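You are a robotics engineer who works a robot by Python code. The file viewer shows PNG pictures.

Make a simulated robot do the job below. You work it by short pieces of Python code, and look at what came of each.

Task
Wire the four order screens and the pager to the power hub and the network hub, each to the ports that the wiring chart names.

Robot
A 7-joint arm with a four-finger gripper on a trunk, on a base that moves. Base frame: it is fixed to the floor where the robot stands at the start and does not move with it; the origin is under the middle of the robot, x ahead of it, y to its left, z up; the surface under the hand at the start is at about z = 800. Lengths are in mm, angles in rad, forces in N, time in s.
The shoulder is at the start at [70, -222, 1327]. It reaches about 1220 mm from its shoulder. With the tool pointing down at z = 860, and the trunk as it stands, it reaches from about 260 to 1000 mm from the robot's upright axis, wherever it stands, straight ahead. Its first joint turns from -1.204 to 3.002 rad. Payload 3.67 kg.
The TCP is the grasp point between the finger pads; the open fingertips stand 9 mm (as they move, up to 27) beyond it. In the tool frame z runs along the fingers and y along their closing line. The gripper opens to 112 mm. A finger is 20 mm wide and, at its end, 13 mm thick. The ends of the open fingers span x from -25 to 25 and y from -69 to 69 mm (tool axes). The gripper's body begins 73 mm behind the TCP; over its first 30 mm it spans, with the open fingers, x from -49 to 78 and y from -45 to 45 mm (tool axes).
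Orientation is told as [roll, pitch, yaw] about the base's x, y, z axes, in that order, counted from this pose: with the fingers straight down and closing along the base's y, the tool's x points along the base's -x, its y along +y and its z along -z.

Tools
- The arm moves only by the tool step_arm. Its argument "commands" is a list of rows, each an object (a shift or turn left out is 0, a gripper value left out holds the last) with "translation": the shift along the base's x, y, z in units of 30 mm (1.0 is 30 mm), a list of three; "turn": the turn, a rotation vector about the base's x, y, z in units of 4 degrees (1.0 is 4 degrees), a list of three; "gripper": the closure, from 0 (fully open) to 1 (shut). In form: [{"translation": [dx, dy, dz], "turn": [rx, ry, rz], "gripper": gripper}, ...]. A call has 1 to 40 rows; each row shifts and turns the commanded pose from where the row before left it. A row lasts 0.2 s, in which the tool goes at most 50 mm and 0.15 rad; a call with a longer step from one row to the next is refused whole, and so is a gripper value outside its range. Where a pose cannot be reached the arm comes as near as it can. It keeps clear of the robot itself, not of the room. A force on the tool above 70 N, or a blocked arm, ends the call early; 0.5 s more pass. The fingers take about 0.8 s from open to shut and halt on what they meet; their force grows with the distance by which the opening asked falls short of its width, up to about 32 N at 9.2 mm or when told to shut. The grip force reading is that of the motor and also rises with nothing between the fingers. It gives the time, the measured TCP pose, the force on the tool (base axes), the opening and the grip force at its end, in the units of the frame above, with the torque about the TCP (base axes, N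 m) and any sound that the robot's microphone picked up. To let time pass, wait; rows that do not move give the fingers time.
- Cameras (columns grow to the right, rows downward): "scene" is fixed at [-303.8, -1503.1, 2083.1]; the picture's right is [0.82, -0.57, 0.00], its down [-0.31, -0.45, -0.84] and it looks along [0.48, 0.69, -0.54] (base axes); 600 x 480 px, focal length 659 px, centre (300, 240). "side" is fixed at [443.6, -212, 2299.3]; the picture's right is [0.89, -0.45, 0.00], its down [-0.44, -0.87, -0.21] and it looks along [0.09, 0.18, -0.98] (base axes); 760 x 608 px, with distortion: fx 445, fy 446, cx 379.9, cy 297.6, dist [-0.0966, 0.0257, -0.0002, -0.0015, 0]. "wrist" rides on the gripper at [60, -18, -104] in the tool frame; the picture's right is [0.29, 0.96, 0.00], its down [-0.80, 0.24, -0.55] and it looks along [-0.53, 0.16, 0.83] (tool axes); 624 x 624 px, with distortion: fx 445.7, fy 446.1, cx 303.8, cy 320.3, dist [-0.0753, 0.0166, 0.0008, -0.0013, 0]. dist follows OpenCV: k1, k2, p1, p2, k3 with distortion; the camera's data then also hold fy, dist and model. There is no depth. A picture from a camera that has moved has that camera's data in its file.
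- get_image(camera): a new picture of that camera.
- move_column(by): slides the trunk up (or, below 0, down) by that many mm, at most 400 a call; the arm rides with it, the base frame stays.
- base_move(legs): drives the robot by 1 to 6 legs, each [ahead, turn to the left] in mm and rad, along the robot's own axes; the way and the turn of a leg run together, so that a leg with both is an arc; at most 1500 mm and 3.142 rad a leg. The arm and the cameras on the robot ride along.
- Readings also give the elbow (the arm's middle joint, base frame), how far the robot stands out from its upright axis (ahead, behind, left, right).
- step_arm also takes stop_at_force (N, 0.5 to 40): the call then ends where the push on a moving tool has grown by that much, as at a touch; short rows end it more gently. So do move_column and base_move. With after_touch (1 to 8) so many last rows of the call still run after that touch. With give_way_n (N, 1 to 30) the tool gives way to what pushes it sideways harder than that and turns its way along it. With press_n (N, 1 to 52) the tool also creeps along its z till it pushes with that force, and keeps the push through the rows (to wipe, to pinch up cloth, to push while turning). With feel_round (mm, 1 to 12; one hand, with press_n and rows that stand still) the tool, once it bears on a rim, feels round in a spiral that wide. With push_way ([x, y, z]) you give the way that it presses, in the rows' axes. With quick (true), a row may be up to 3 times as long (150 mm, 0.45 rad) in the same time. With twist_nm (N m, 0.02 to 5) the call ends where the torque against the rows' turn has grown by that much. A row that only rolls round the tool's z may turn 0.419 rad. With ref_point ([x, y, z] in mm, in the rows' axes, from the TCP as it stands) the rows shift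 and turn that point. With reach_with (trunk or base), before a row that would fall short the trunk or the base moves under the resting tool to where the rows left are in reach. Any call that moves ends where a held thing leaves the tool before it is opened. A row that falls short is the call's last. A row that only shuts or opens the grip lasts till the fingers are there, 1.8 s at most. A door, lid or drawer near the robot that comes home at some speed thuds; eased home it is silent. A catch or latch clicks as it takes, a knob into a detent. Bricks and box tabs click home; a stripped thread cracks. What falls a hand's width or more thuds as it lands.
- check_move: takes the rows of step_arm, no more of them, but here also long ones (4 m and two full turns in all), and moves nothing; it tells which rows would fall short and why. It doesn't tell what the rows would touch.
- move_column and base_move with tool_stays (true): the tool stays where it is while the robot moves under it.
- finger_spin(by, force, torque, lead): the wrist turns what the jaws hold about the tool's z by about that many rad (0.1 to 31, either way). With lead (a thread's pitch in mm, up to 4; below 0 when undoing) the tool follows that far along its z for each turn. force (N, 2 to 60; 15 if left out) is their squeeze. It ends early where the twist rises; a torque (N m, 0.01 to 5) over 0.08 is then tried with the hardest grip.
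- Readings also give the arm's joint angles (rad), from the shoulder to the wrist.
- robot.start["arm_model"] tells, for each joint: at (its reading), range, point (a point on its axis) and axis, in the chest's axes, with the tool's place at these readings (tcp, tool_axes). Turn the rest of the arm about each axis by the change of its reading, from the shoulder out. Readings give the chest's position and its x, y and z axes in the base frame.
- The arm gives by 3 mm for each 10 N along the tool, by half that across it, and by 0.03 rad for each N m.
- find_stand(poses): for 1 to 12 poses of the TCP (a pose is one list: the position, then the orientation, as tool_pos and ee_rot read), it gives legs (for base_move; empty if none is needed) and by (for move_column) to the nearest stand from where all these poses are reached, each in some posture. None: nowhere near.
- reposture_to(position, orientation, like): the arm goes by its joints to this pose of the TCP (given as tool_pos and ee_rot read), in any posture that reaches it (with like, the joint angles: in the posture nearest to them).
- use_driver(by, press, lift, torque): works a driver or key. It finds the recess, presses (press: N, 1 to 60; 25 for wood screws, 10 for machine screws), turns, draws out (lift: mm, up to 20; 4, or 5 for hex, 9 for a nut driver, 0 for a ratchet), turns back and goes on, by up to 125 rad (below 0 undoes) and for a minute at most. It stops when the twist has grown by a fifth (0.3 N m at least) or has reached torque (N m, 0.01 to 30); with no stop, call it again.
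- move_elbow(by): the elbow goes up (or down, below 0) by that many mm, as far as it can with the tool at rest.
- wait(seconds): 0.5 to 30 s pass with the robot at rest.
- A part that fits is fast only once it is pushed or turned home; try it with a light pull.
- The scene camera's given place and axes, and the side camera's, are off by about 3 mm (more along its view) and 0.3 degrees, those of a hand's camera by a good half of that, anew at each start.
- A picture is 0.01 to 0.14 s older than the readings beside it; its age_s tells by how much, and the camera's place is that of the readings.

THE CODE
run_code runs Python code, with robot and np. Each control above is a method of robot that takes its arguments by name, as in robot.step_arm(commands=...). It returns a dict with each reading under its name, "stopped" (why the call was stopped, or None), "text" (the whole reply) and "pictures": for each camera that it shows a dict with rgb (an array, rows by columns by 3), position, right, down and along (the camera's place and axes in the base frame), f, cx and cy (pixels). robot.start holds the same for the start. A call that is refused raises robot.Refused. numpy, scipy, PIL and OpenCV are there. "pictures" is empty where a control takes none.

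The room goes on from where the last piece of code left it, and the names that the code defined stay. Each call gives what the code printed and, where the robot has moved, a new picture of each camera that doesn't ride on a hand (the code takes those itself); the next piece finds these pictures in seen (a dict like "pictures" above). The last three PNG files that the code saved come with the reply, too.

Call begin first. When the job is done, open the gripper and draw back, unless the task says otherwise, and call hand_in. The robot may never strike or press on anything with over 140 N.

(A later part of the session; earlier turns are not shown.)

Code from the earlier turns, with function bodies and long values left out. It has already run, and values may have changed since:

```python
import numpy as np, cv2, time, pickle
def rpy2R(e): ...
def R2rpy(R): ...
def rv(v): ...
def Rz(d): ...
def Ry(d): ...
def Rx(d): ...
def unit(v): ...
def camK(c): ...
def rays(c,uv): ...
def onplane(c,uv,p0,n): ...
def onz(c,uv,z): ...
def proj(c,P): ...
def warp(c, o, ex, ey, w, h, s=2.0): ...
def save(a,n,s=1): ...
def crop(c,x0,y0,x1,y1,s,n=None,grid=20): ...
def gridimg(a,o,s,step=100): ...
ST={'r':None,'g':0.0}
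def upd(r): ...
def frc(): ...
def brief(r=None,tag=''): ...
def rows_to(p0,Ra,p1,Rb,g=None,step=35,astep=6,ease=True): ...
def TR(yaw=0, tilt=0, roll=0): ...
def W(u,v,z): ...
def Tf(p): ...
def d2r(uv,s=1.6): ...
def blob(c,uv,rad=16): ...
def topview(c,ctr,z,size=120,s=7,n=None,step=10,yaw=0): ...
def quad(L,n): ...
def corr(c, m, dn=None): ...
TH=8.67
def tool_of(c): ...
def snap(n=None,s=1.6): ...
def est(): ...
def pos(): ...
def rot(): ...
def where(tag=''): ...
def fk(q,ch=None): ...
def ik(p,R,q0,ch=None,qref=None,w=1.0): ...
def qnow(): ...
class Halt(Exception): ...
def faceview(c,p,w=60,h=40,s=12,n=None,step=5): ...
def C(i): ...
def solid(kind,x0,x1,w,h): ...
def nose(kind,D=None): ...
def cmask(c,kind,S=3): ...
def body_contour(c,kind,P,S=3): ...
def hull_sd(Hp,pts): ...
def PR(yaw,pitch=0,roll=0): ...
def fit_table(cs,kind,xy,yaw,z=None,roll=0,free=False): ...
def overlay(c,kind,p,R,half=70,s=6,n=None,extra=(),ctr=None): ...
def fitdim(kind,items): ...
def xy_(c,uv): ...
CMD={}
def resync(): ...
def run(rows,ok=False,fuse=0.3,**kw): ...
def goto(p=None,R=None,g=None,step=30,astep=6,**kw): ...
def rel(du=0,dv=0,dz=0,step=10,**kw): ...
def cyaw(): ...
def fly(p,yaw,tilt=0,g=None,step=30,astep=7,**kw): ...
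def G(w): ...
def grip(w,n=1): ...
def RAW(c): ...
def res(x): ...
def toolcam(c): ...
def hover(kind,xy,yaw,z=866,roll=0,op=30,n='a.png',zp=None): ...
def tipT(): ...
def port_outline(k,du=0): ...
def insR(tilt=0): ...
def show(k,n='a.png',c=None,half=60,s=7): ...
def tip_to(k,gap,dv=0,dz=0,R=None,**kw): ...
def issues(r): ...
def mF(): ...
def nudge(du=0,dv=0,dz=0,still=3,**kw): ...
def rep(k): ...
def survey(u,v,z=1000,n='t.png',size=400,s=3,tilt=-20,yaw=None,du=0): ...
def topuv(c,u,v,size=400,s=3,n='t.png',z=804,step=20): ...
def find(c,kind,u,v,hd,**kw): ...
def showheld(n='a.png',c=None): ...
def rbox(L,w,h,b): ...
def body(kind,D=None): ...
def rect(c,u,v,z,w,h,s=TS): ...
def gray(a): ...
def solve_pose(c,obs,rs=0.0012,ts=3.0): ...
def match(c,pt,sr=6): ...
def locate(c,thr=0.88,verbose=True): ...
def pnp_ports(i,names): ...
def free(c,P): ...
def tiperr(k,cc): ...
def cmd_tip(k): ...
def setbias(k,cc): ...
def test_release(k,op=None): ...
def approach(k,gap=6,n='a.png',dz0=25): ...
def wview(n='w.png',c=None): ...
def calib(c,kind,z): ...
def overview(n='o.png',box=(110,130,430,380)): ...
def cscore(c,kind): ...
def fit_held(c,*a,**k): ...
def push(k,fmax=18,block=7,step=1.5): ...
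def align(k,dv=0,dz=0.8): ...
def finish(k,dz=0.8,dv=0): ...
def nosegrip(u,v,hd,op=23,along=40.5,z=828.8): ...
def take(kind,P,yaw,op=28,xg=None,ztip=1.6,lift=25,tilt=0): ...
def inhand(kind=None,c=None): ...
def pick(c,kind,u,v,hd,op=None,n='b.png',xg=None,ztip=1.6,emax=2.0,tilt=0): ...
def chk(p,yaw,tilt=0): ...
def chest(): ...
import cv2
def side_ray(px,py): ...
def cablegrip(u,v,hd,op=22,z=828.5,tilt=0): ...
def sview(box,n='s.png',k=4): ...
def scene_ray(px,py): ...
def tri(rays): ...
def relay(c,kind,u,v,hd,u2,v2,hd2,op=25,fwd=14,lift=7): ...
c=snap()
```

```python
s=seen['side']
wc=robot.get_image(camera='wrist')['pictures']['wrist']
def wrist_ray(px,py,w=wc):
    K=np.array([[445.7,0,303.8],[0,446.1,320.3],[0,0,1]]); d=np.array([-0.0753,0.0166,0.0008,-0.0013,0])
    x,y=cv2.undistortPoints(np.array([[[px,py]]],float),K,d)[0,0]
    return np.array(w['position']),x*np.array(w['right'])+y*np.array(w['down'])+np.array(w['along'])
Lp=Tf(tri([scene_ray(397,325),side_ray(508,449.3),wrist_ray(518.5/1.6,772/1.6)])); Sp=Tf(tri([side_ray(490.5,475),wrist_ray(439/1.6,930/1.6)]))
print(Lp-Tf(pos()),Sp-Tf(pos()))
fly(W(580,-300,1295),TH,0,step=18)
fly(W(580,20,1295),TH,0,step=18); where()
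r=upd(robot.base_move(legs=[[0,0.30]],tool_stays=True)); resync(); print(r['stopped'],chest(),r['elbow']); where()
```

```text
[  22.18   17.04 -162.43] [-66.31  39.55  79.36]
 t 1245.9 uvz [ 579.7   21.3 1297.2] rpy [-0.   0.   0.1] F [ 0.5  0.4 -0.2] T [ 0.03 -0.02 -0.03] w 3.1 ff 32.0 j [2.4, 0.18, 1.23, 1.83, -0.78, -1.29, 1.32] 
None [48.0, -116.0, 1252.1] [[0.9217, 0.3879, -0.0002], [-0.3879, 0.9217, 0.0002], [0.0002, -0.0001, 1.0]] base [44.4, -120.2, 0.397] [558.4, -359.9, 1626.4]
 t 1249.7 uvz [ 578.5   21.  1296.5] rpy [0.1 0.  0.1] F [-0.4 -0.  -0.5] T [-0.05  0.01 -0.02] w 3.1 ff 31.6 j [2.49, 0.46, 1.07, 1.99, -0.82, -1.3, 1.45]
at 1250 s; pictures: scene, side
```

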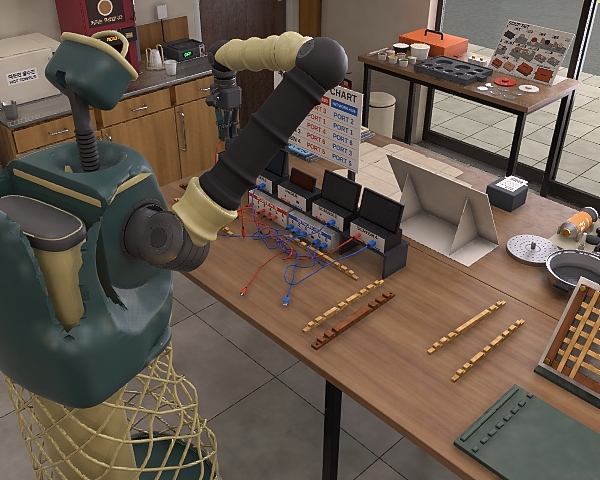

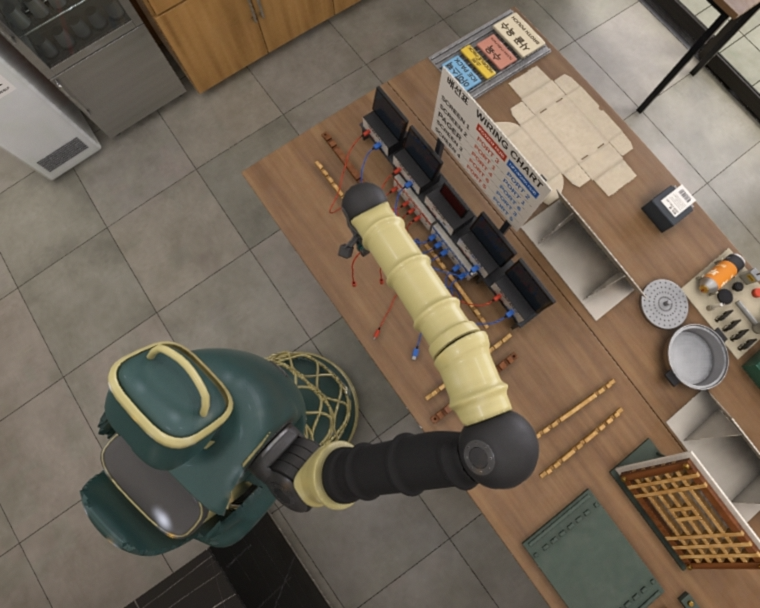

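```python
s=seen['side']
P0=W(579.9,-641.3,1290.8)
print('long',Tf(tri([scene_ray(397,325),side_ray(508,449.3)]))-Tf(P0))
for nm,px in [('long',(508,449.3)),('short',(490.5,475))]:
    o,d=side_ray(*px); o=Tf(o); d=Tf(d); t=(-641.3-o[1])/d[1]; print(nm,(o+t*d-Tf(P0)).round())
print(wc['position'],wc['along'],wc['rgb'].shape)
wview('w.png'); sview((300,200,440,360),k=6)
```

```text
long [  30.41    6.73 -361.85]
long [  38.    0. -362.]
short [ -58.    0. -266.]
[ 613.5 -574.1 1394.9] [ 0.5   0.24 -0.83] (624, 624, 3)
at 1254 s; pictures: w.png, s.png
```

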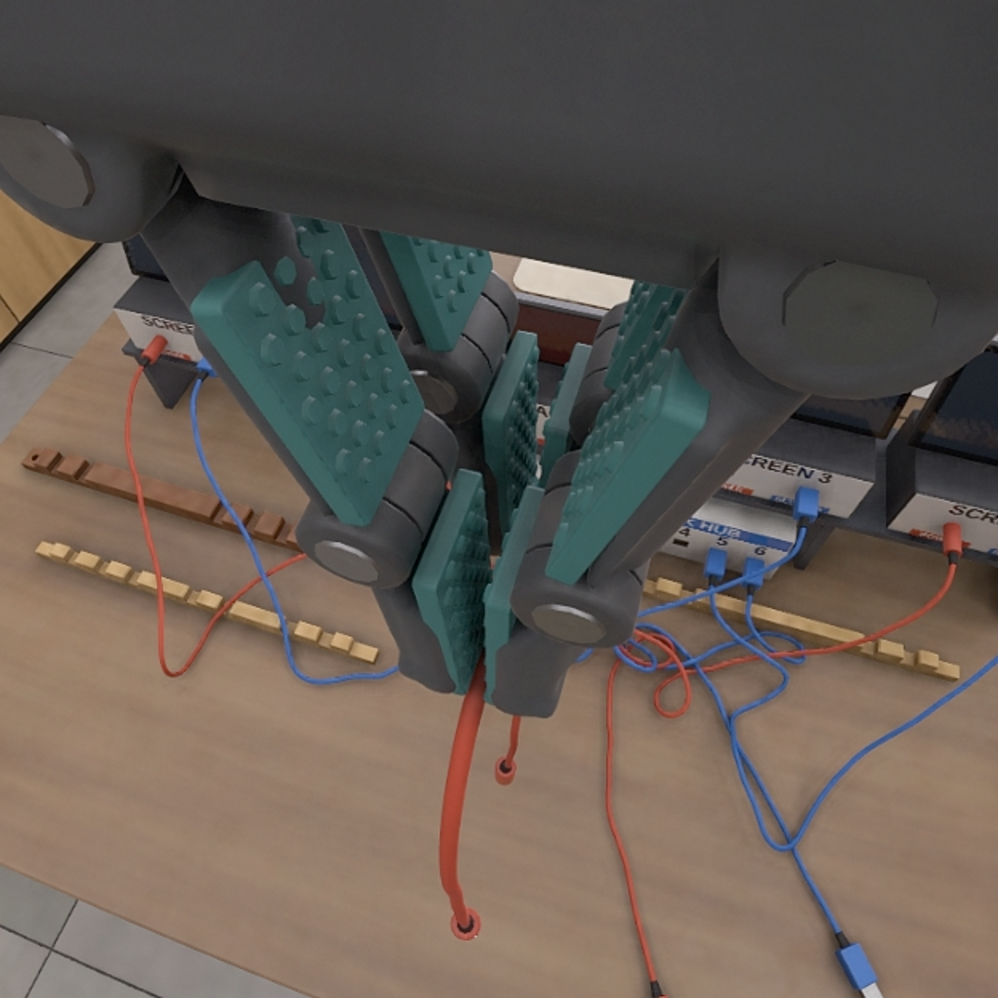

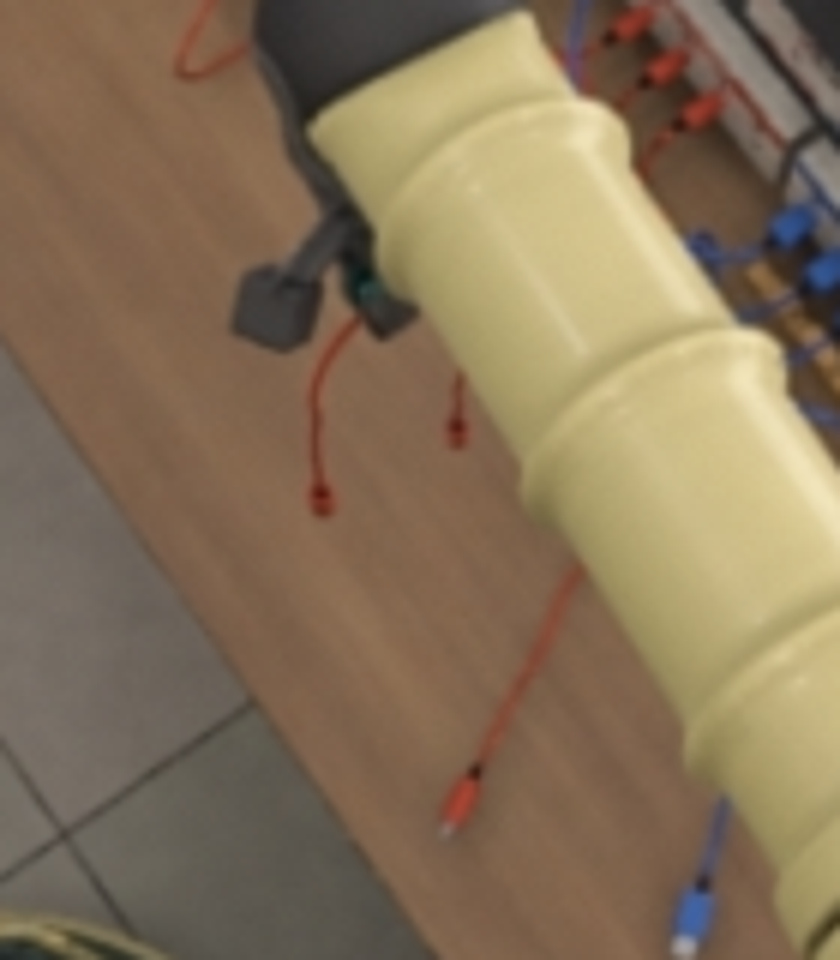

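```python
fly(W(548,290,1240),TH,0,step=15)
r=upd(robot.move_elbow(by=-90)); resync(); print(r['elbow'])
upd(robot.wait(seconds=4))
fly(W(548,290,1194),TH,0,step=8)
upd(robot.wait(seconds=1))
fly(W(560,272,1177),TH,0,step=5)
fly(W(590,230,1158),TH,0,step=8)
fly(W(625,182,1102),TH,0,step=8); where()
upd(robot.wait(seconds=2))
wview('w0.png')
fly(W(628,168,1082),TH,0,step=5)
fly(W(632,125,1062),TH,0,step=8); where()
wview('w.png')
```

```text
[609.3, -94.0, 1503.8]
 t 1277.2 uvz [ 624.   182.  1100.5] rpy [ 0.1 -0.1  0. ] F [-0.4  0.6  0.3] T [-0.02 -0.02  0.01] w 3.1 ff 31.5 j [1.96, 0.23, 1.26, 1.76, -1.23, -1.3, 1.67] 
 t 1283.2 uvz [ 630.9  125.1 1063.1] rpy [ 0.   0.  -0.1] F [0.2 0.5 0.3] T [-0.03 -0.02  0.  ] w 3.1 ff 31.4 j [1.95, 0.33, 1.2, 1.87, -1.28, -1.25, 1.67]
at 1283 s; pictures: scene, side, w0.png, w.png
```

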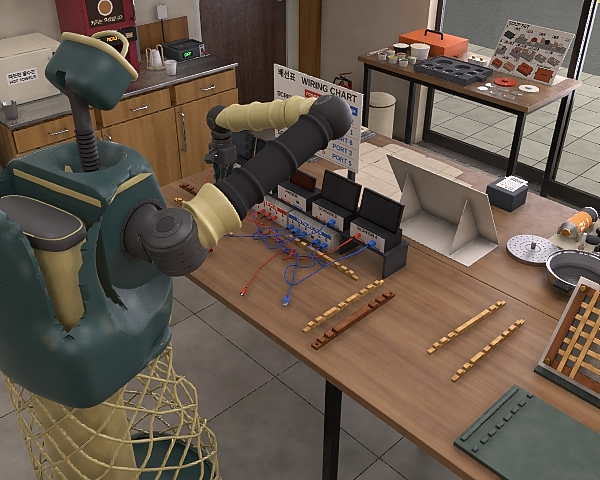

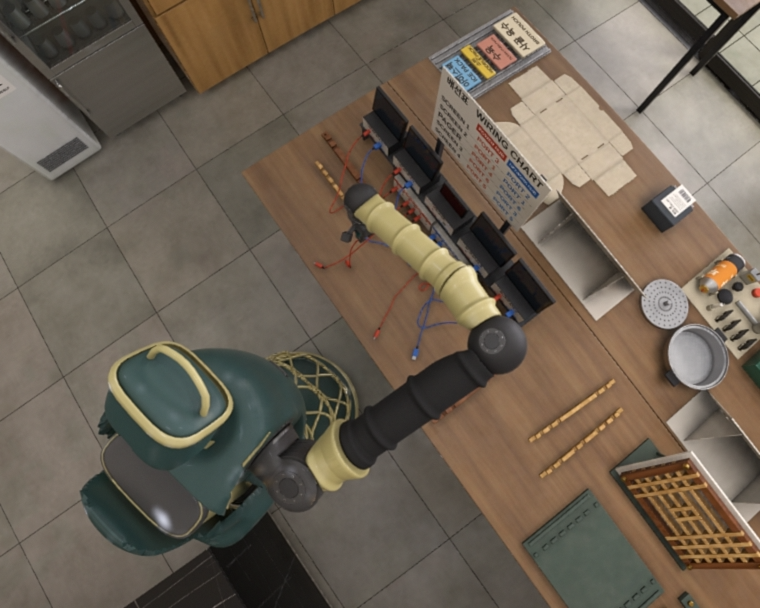

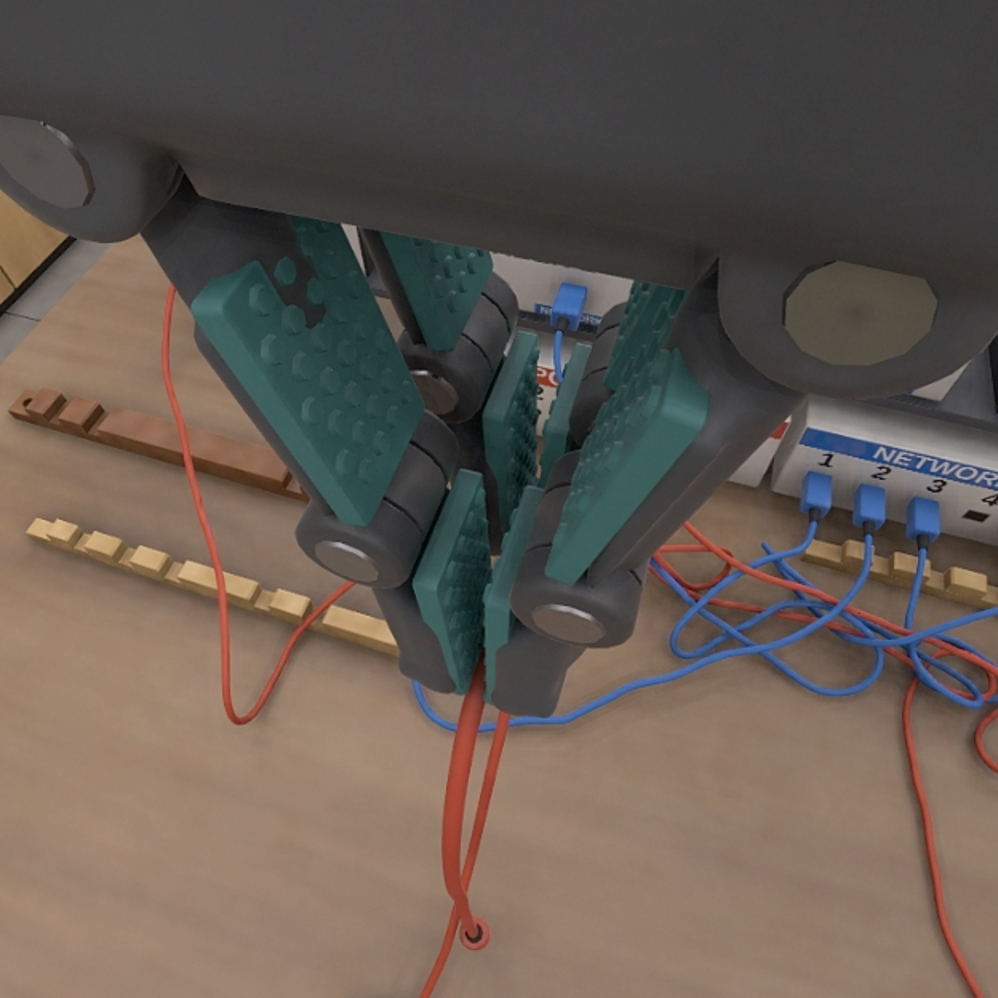

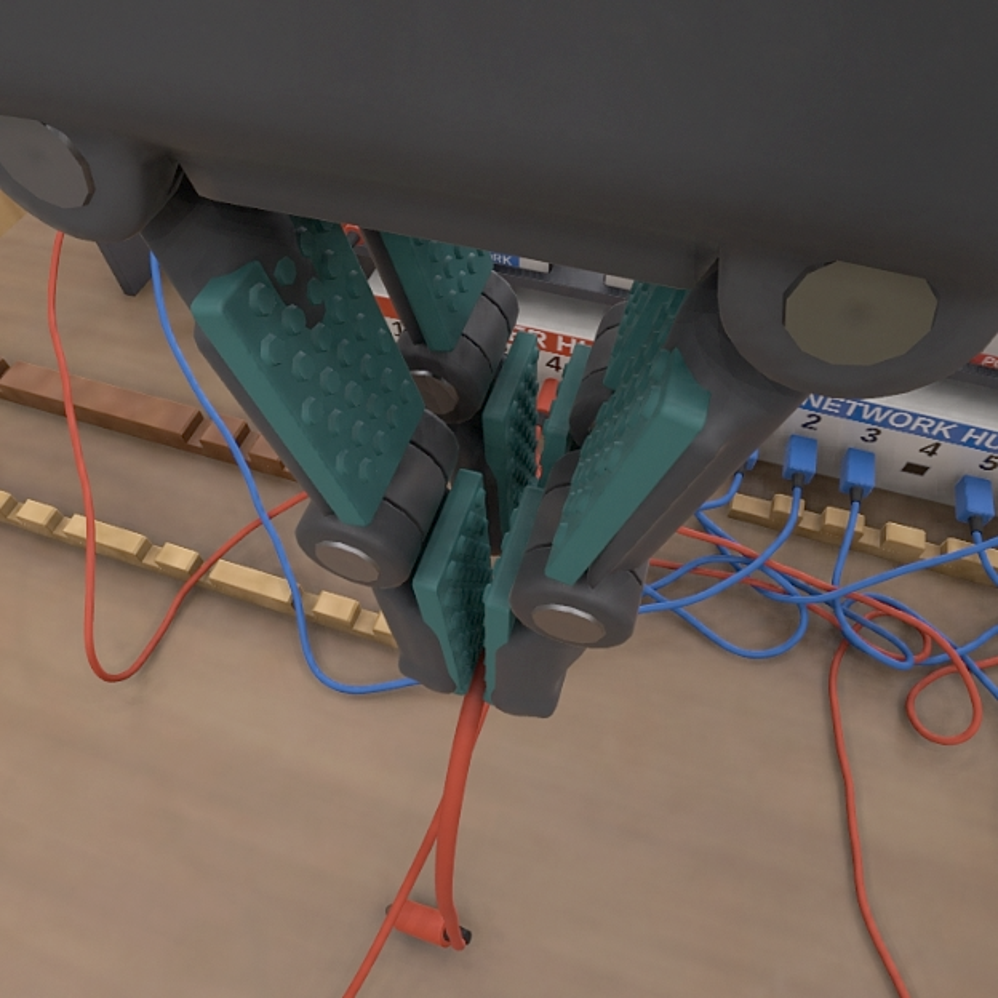

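```python
sview((280,190,420,330),k=7)
s=seen['side']
for px in [(320,265),(349,264)]:
    o,d=side_ray(*px); print(Tf(o+d*(806-o[2])/d[2]).round())
```

```text
[486. 195. 806.]
[570. 139. 806.]
at 1284 s; pictures: s.png
```

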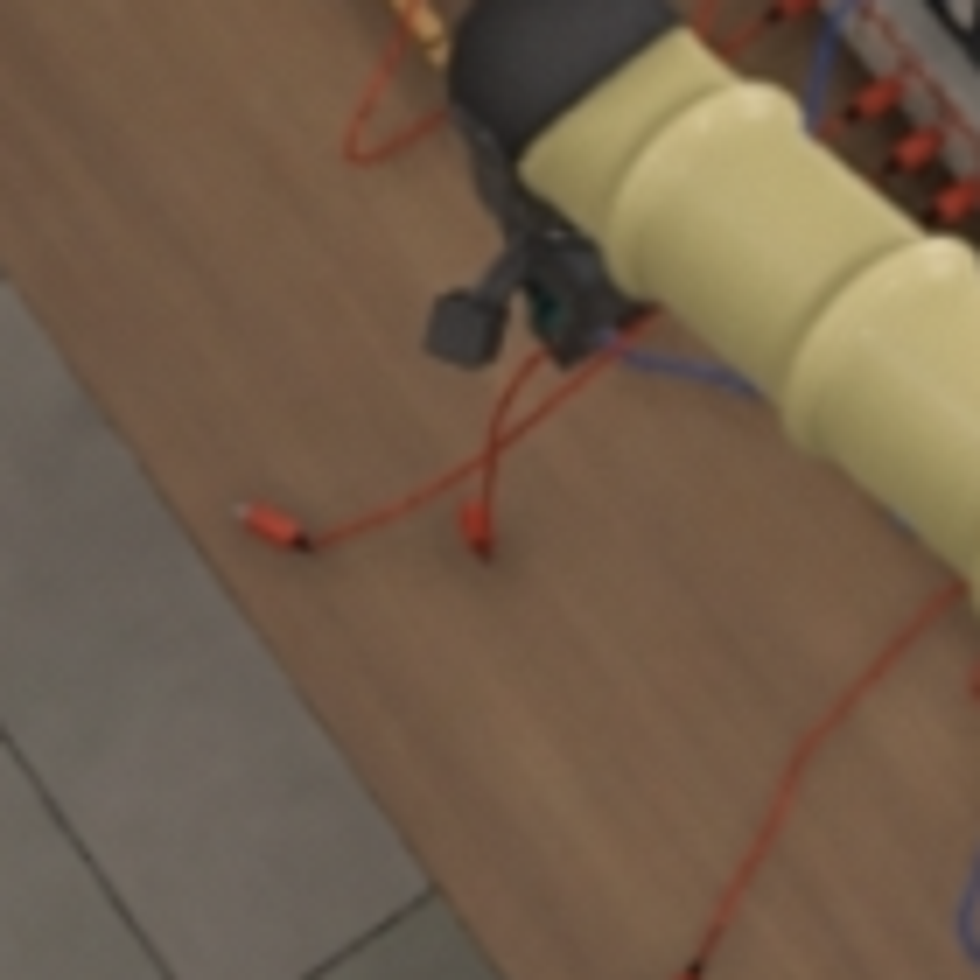

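```python
fly(W(620,160,1130),TH,0,step=10)
fly(W(570,200,1235),TH+30,0,step=10); where()
fly(W(570,260,1250),TH+160,0,step=10,astep=5); where()
for q,y in [((555,420,1240),160),((555,420,1185),160),((555,270,1087),160),((575,0,836),160)]:
    print(q,y,chk(W(*q),TH+y))
upd(robot.wait(seconds=2))
sview((280,150,420,330),k=6); wview('w.png')
```

```text
t 1290.0 uvz [ 570.4  200.9 1232.7] rpy [ 0.1 -0.1 30.1] F [-0.6  0.2 -0.1] T [-0.03 -0.04 -0.01] w 3.1 ff 31.7 j [2.05, 0.21, 1.44, 1.75, -1.11, -1.47, 1.21] 
 t 1296.1 uvz [ 568.6  261.8 1250.6] rpy [ -0.2  -0.1 160.2] F [-0.5  1.1 -0.3] T [-0.02  0.02 -0.02] w 3.1 ff 31.9 j [1.85, 0.1, 1.69, 1.61, -1.28, -1.7, -1.0] 
(555, 420, 1240) 160 every row is in reach
(555, 420, 1185) 160 every row is in reach
(555, 270, 1087) 160 every row is in reach
(575, 0, 836) 160 every row is in reach
at 1299 s; pictures: scene, side, s.png, w.png
```

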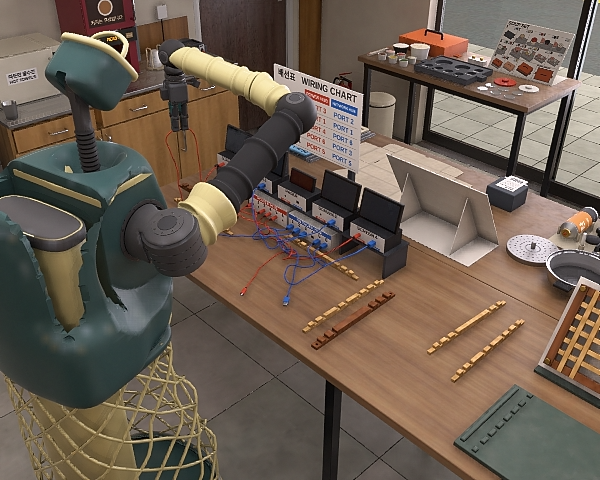

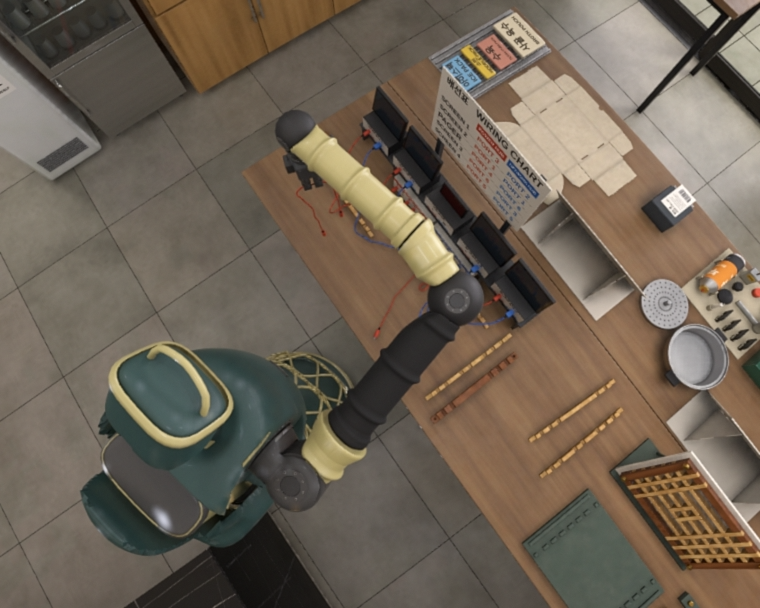

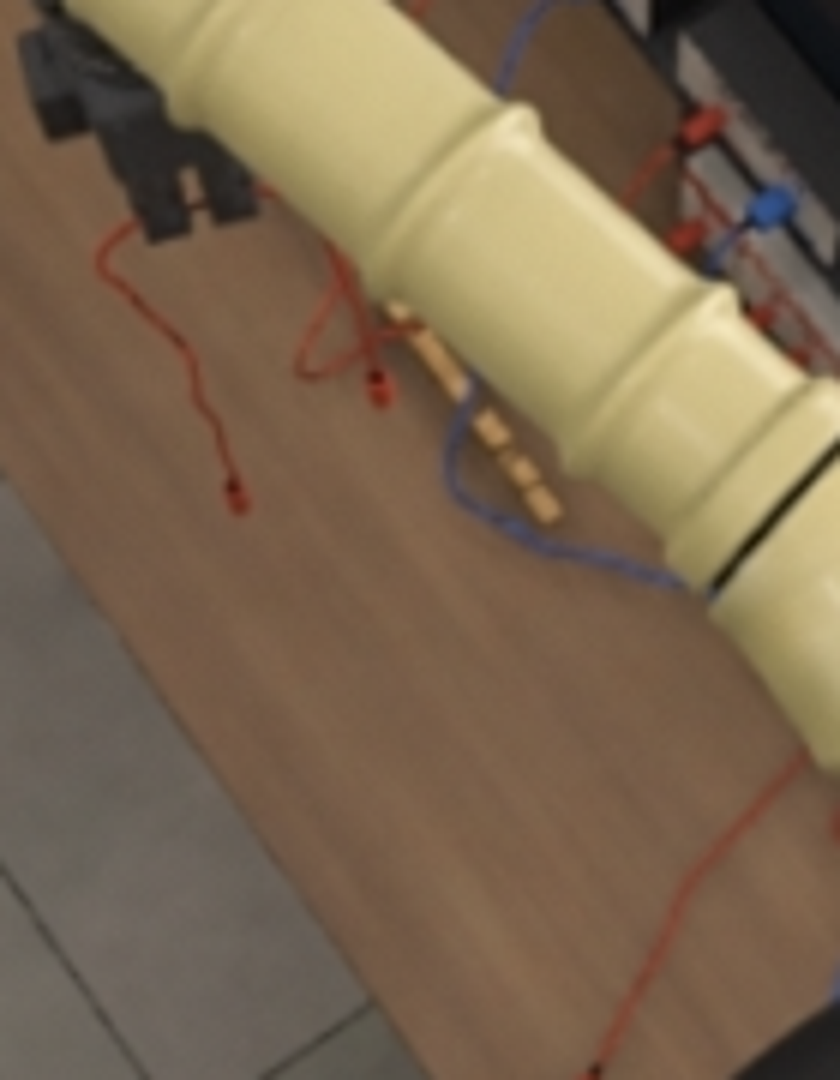

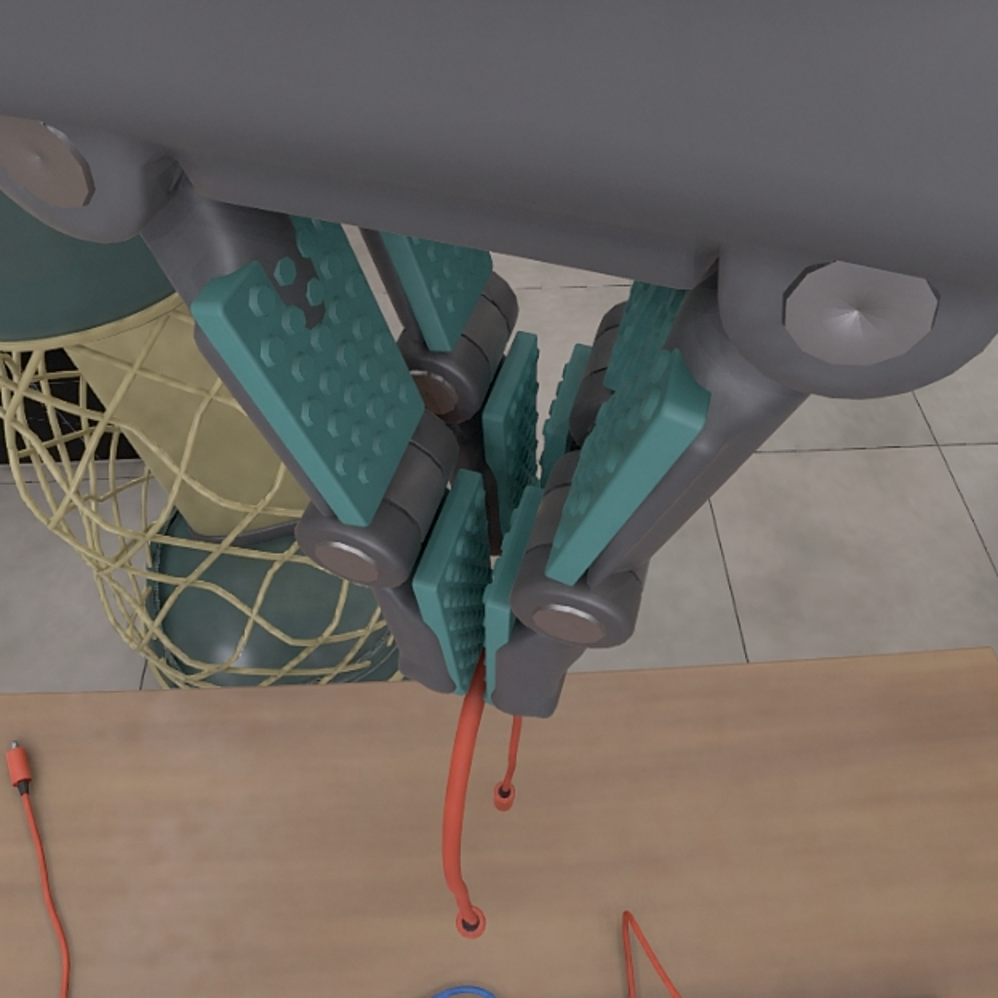

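```python
fly(W(555,435,1240),TH+160,0,step=10)
upd(robot.wait(seconds=3))
fly(W(555,435,1192),TH+160,0,step=8)
fly(W(555,405,1176),TH+160,0,step=6)
fly(W(555,340,1152),TH+160,0,step=8)
sview((270,140,400,310),'s0.png',k=6)
fly(W(552,285,1098),TH+160,0,step=8); where()
upd(robot.wait(seconds=1))
sview((270,140,400,310),k=6); wview('w.png')
```

```text
t 1319.3 uvz [ 550.6  285.5 1097.7] rpy [ -0.2  -0.  160.1] F [-0.4 -0.2 -1.4] T [0.01 0.01 0.02] w 3.1 ff 32.1 j [1.72, 0.06, 1.54, 1.66, -1.42, -1.54, -0.95]
at 1321 s; pictures: scene, side, s0.png, s.png, w.png
```

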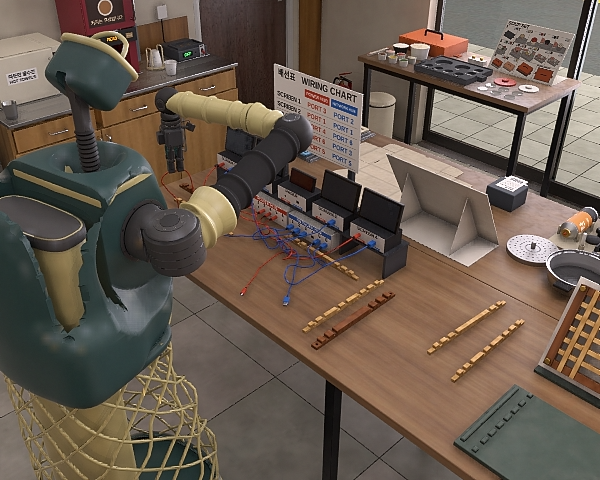

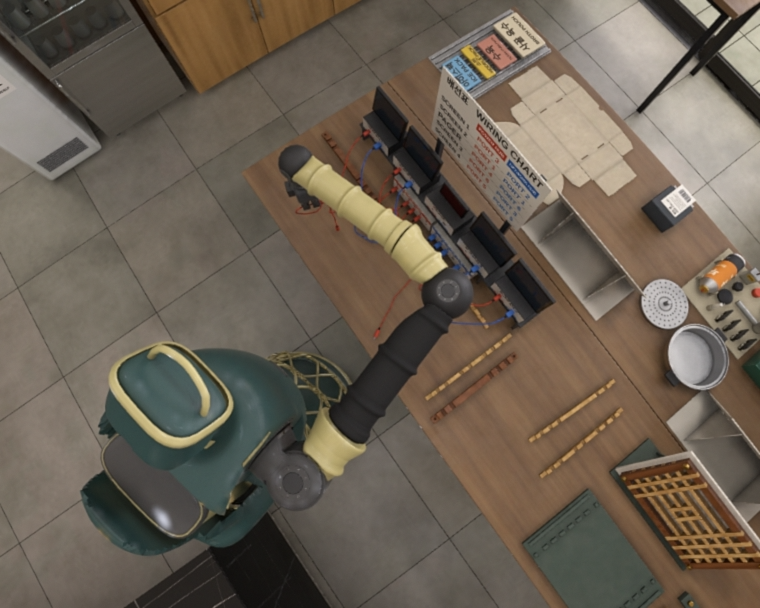

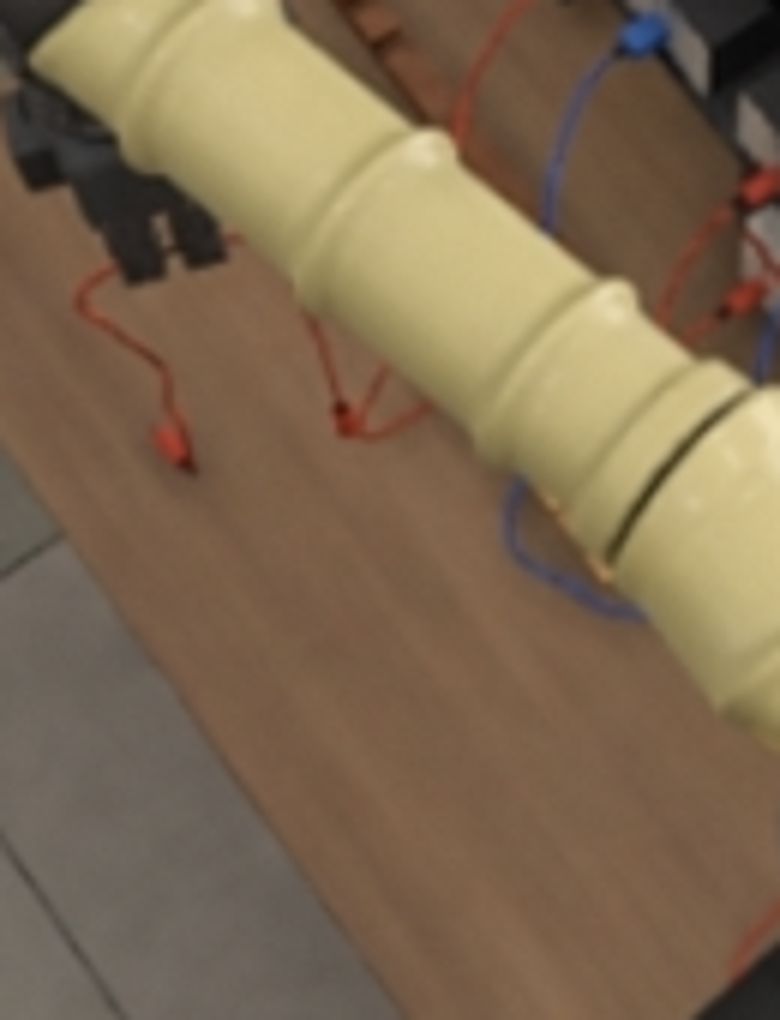

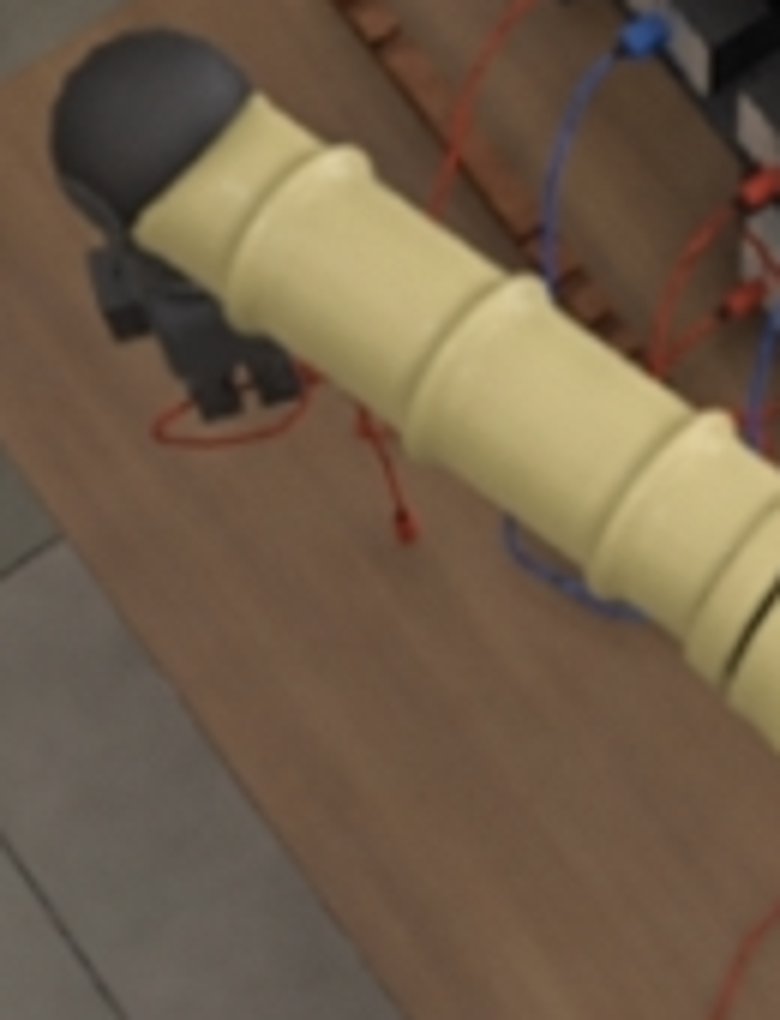

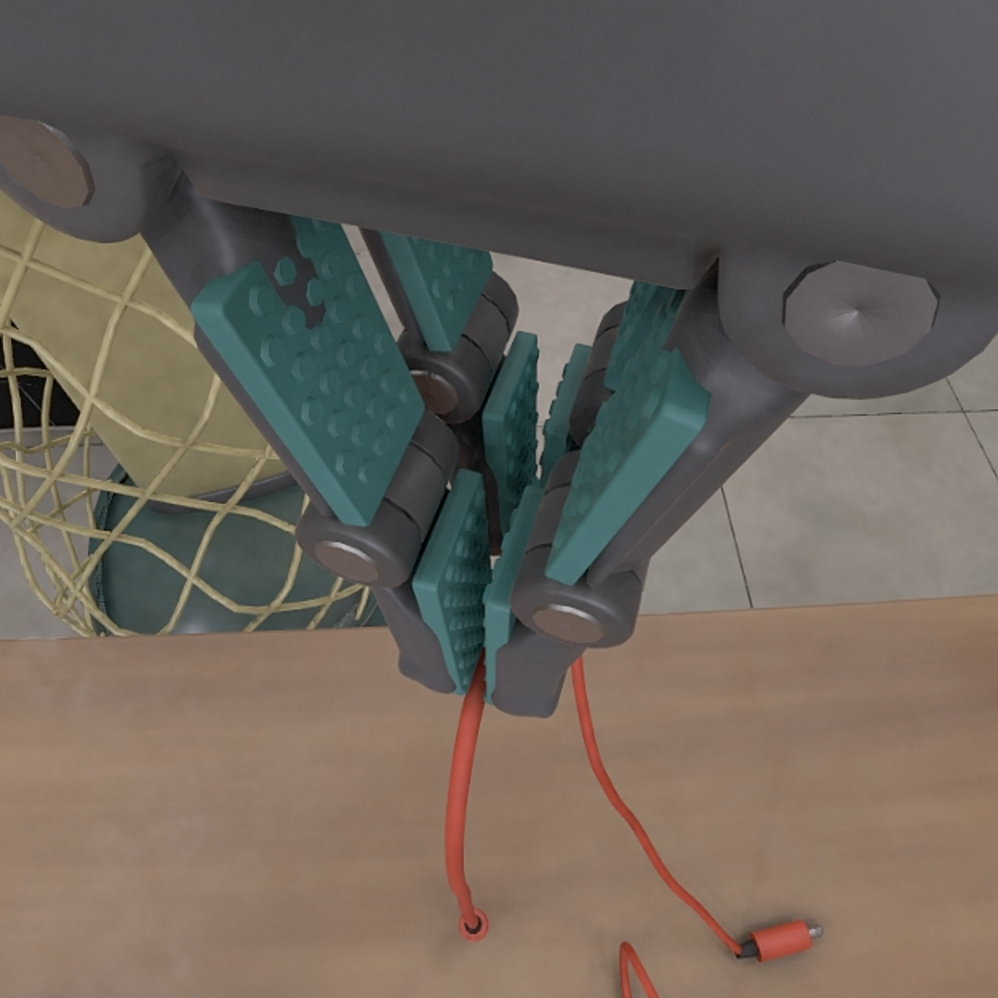

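```python
fly(W(548,262,1081),TH+160,0,step=6)
fly(W(545,190,1058),TH+160,0,step=8)
wview('w0.png')
fly(W(548,110,1000),TH+160,0,step=10)
fly(W(552,50,920),TH+160,0,step=10)
fly(W(556,15,850),TH+160,0,step=10); where()
sview((280,170,410,340),k=6); wview('w.png')
```

```text
t 1334.0 uvz [555.9  16.9 849.7] rpy [ -0.1   0.  159.8] F [-0.9 -0.1 -0.3] T [-0.   -0.01  0.  ] w 3.1 ff 31.7 j [1.5, 0.53, 1.25, 2.12, -1.81, -1.3, -0.92]
at 1334 s; pictures: scene, side, w0.png, s.png, w.png
```

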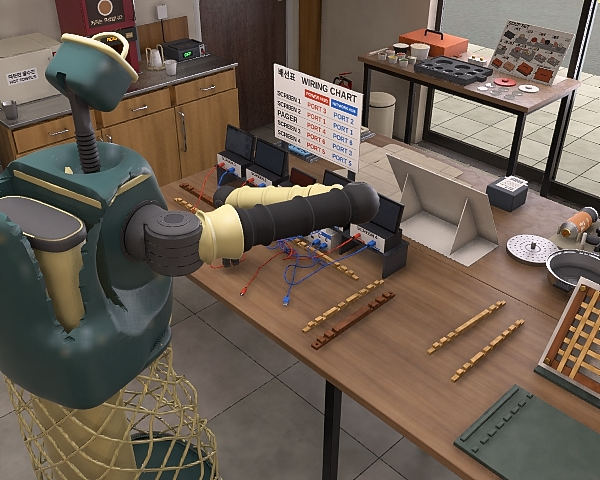

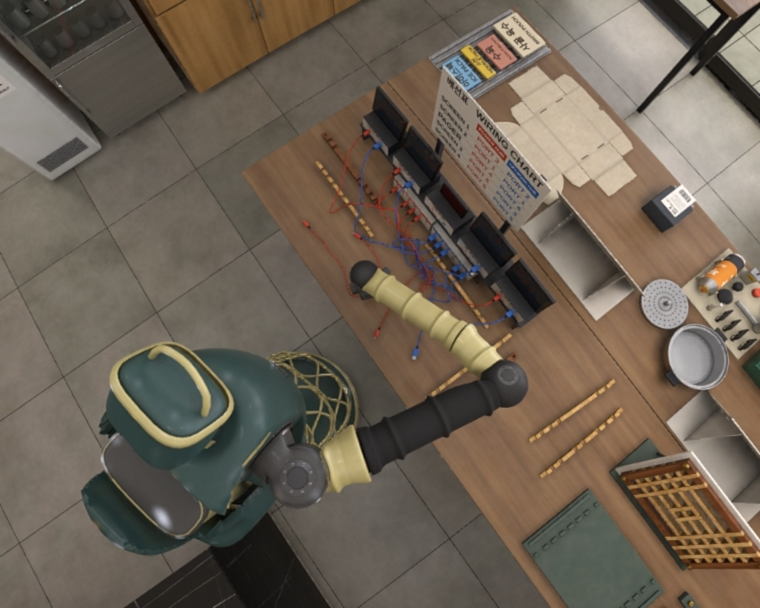

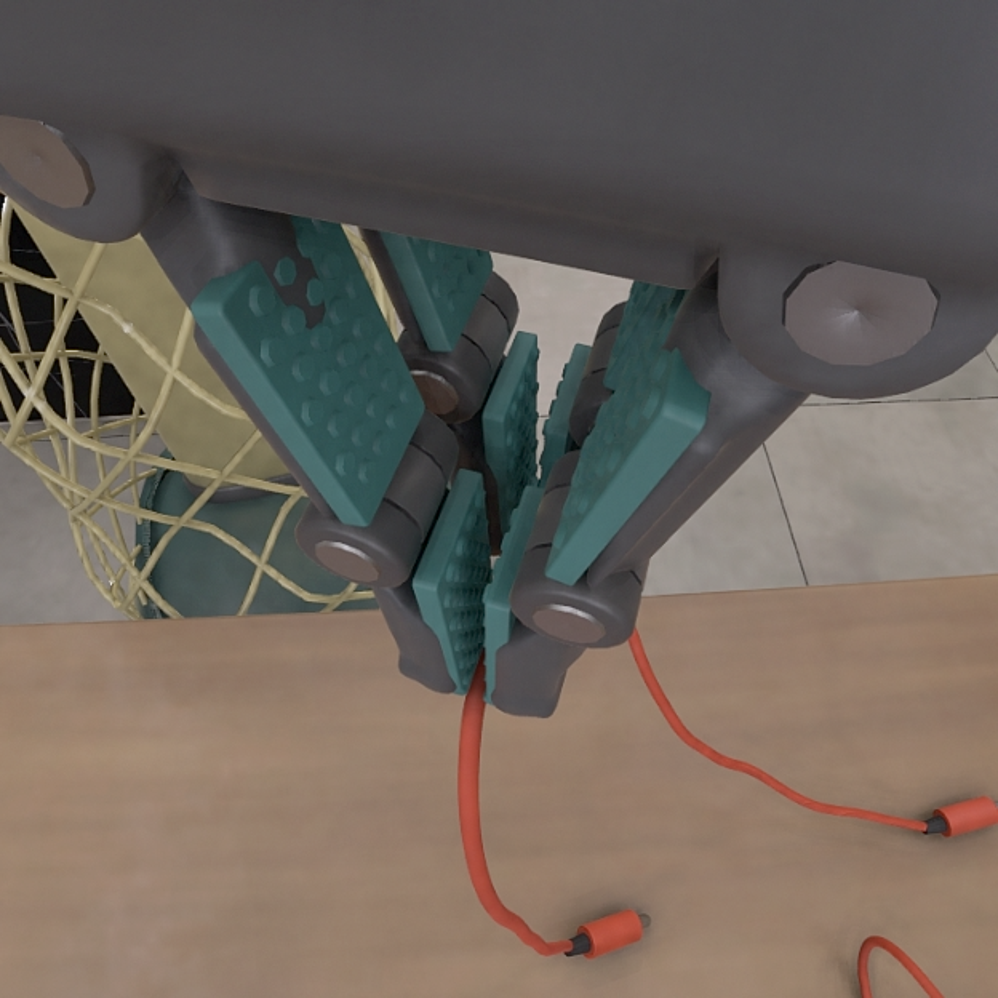

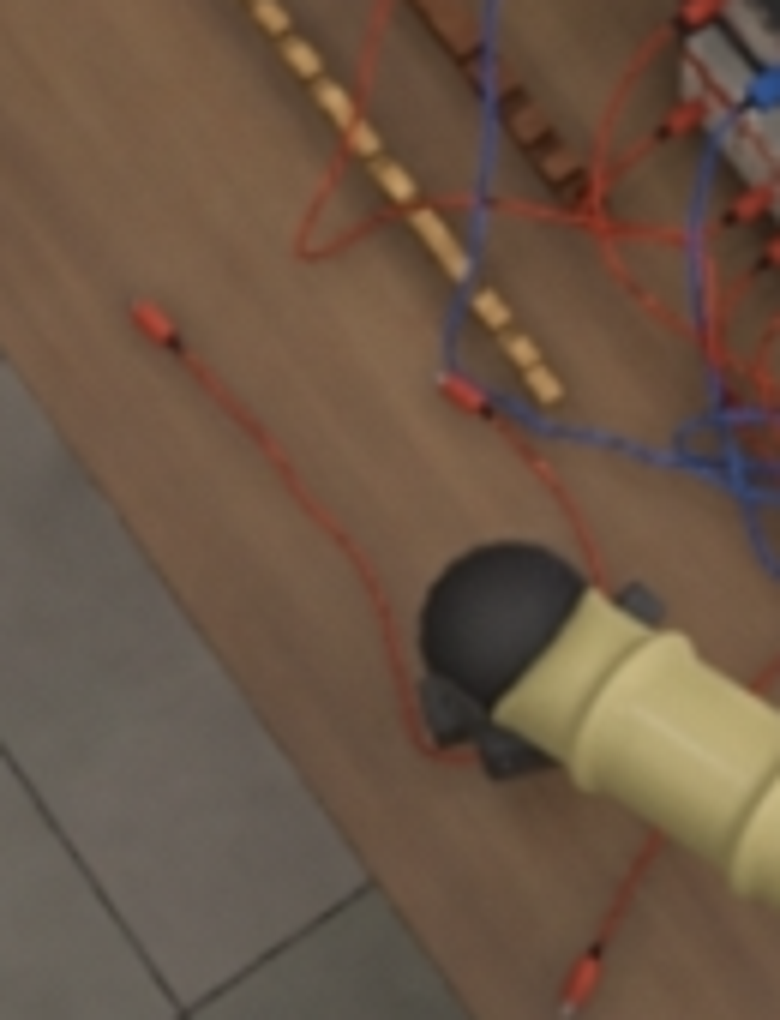

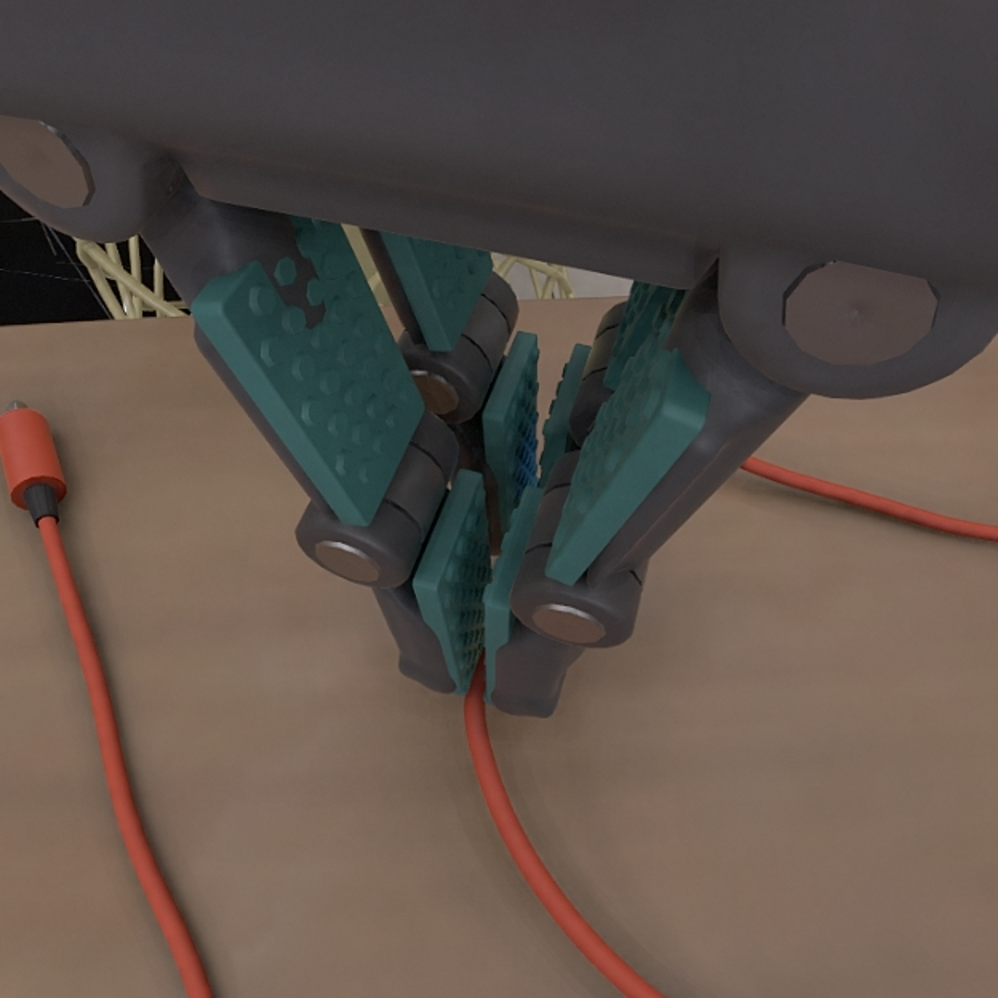

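```python
fly(W(570,0,848),TH+215,0,step=6,astep=4); where()
sview((280,170,410,340),k=6); wview('w.png')
```

```text
t 1337.5 uvz [570.8   0.1 847.9] rpy [   0.2    0.  -145.1] F [-0.8 -0.5 -0.2] T [-0.03  0.   -0.05] w 2.7 ff 31.5 j [1.58, 0.55, 1.17, 2.11, -1.78, -1.23, -1.91]
at 1338 s; pictures: scene, side, s.png, w.png
```

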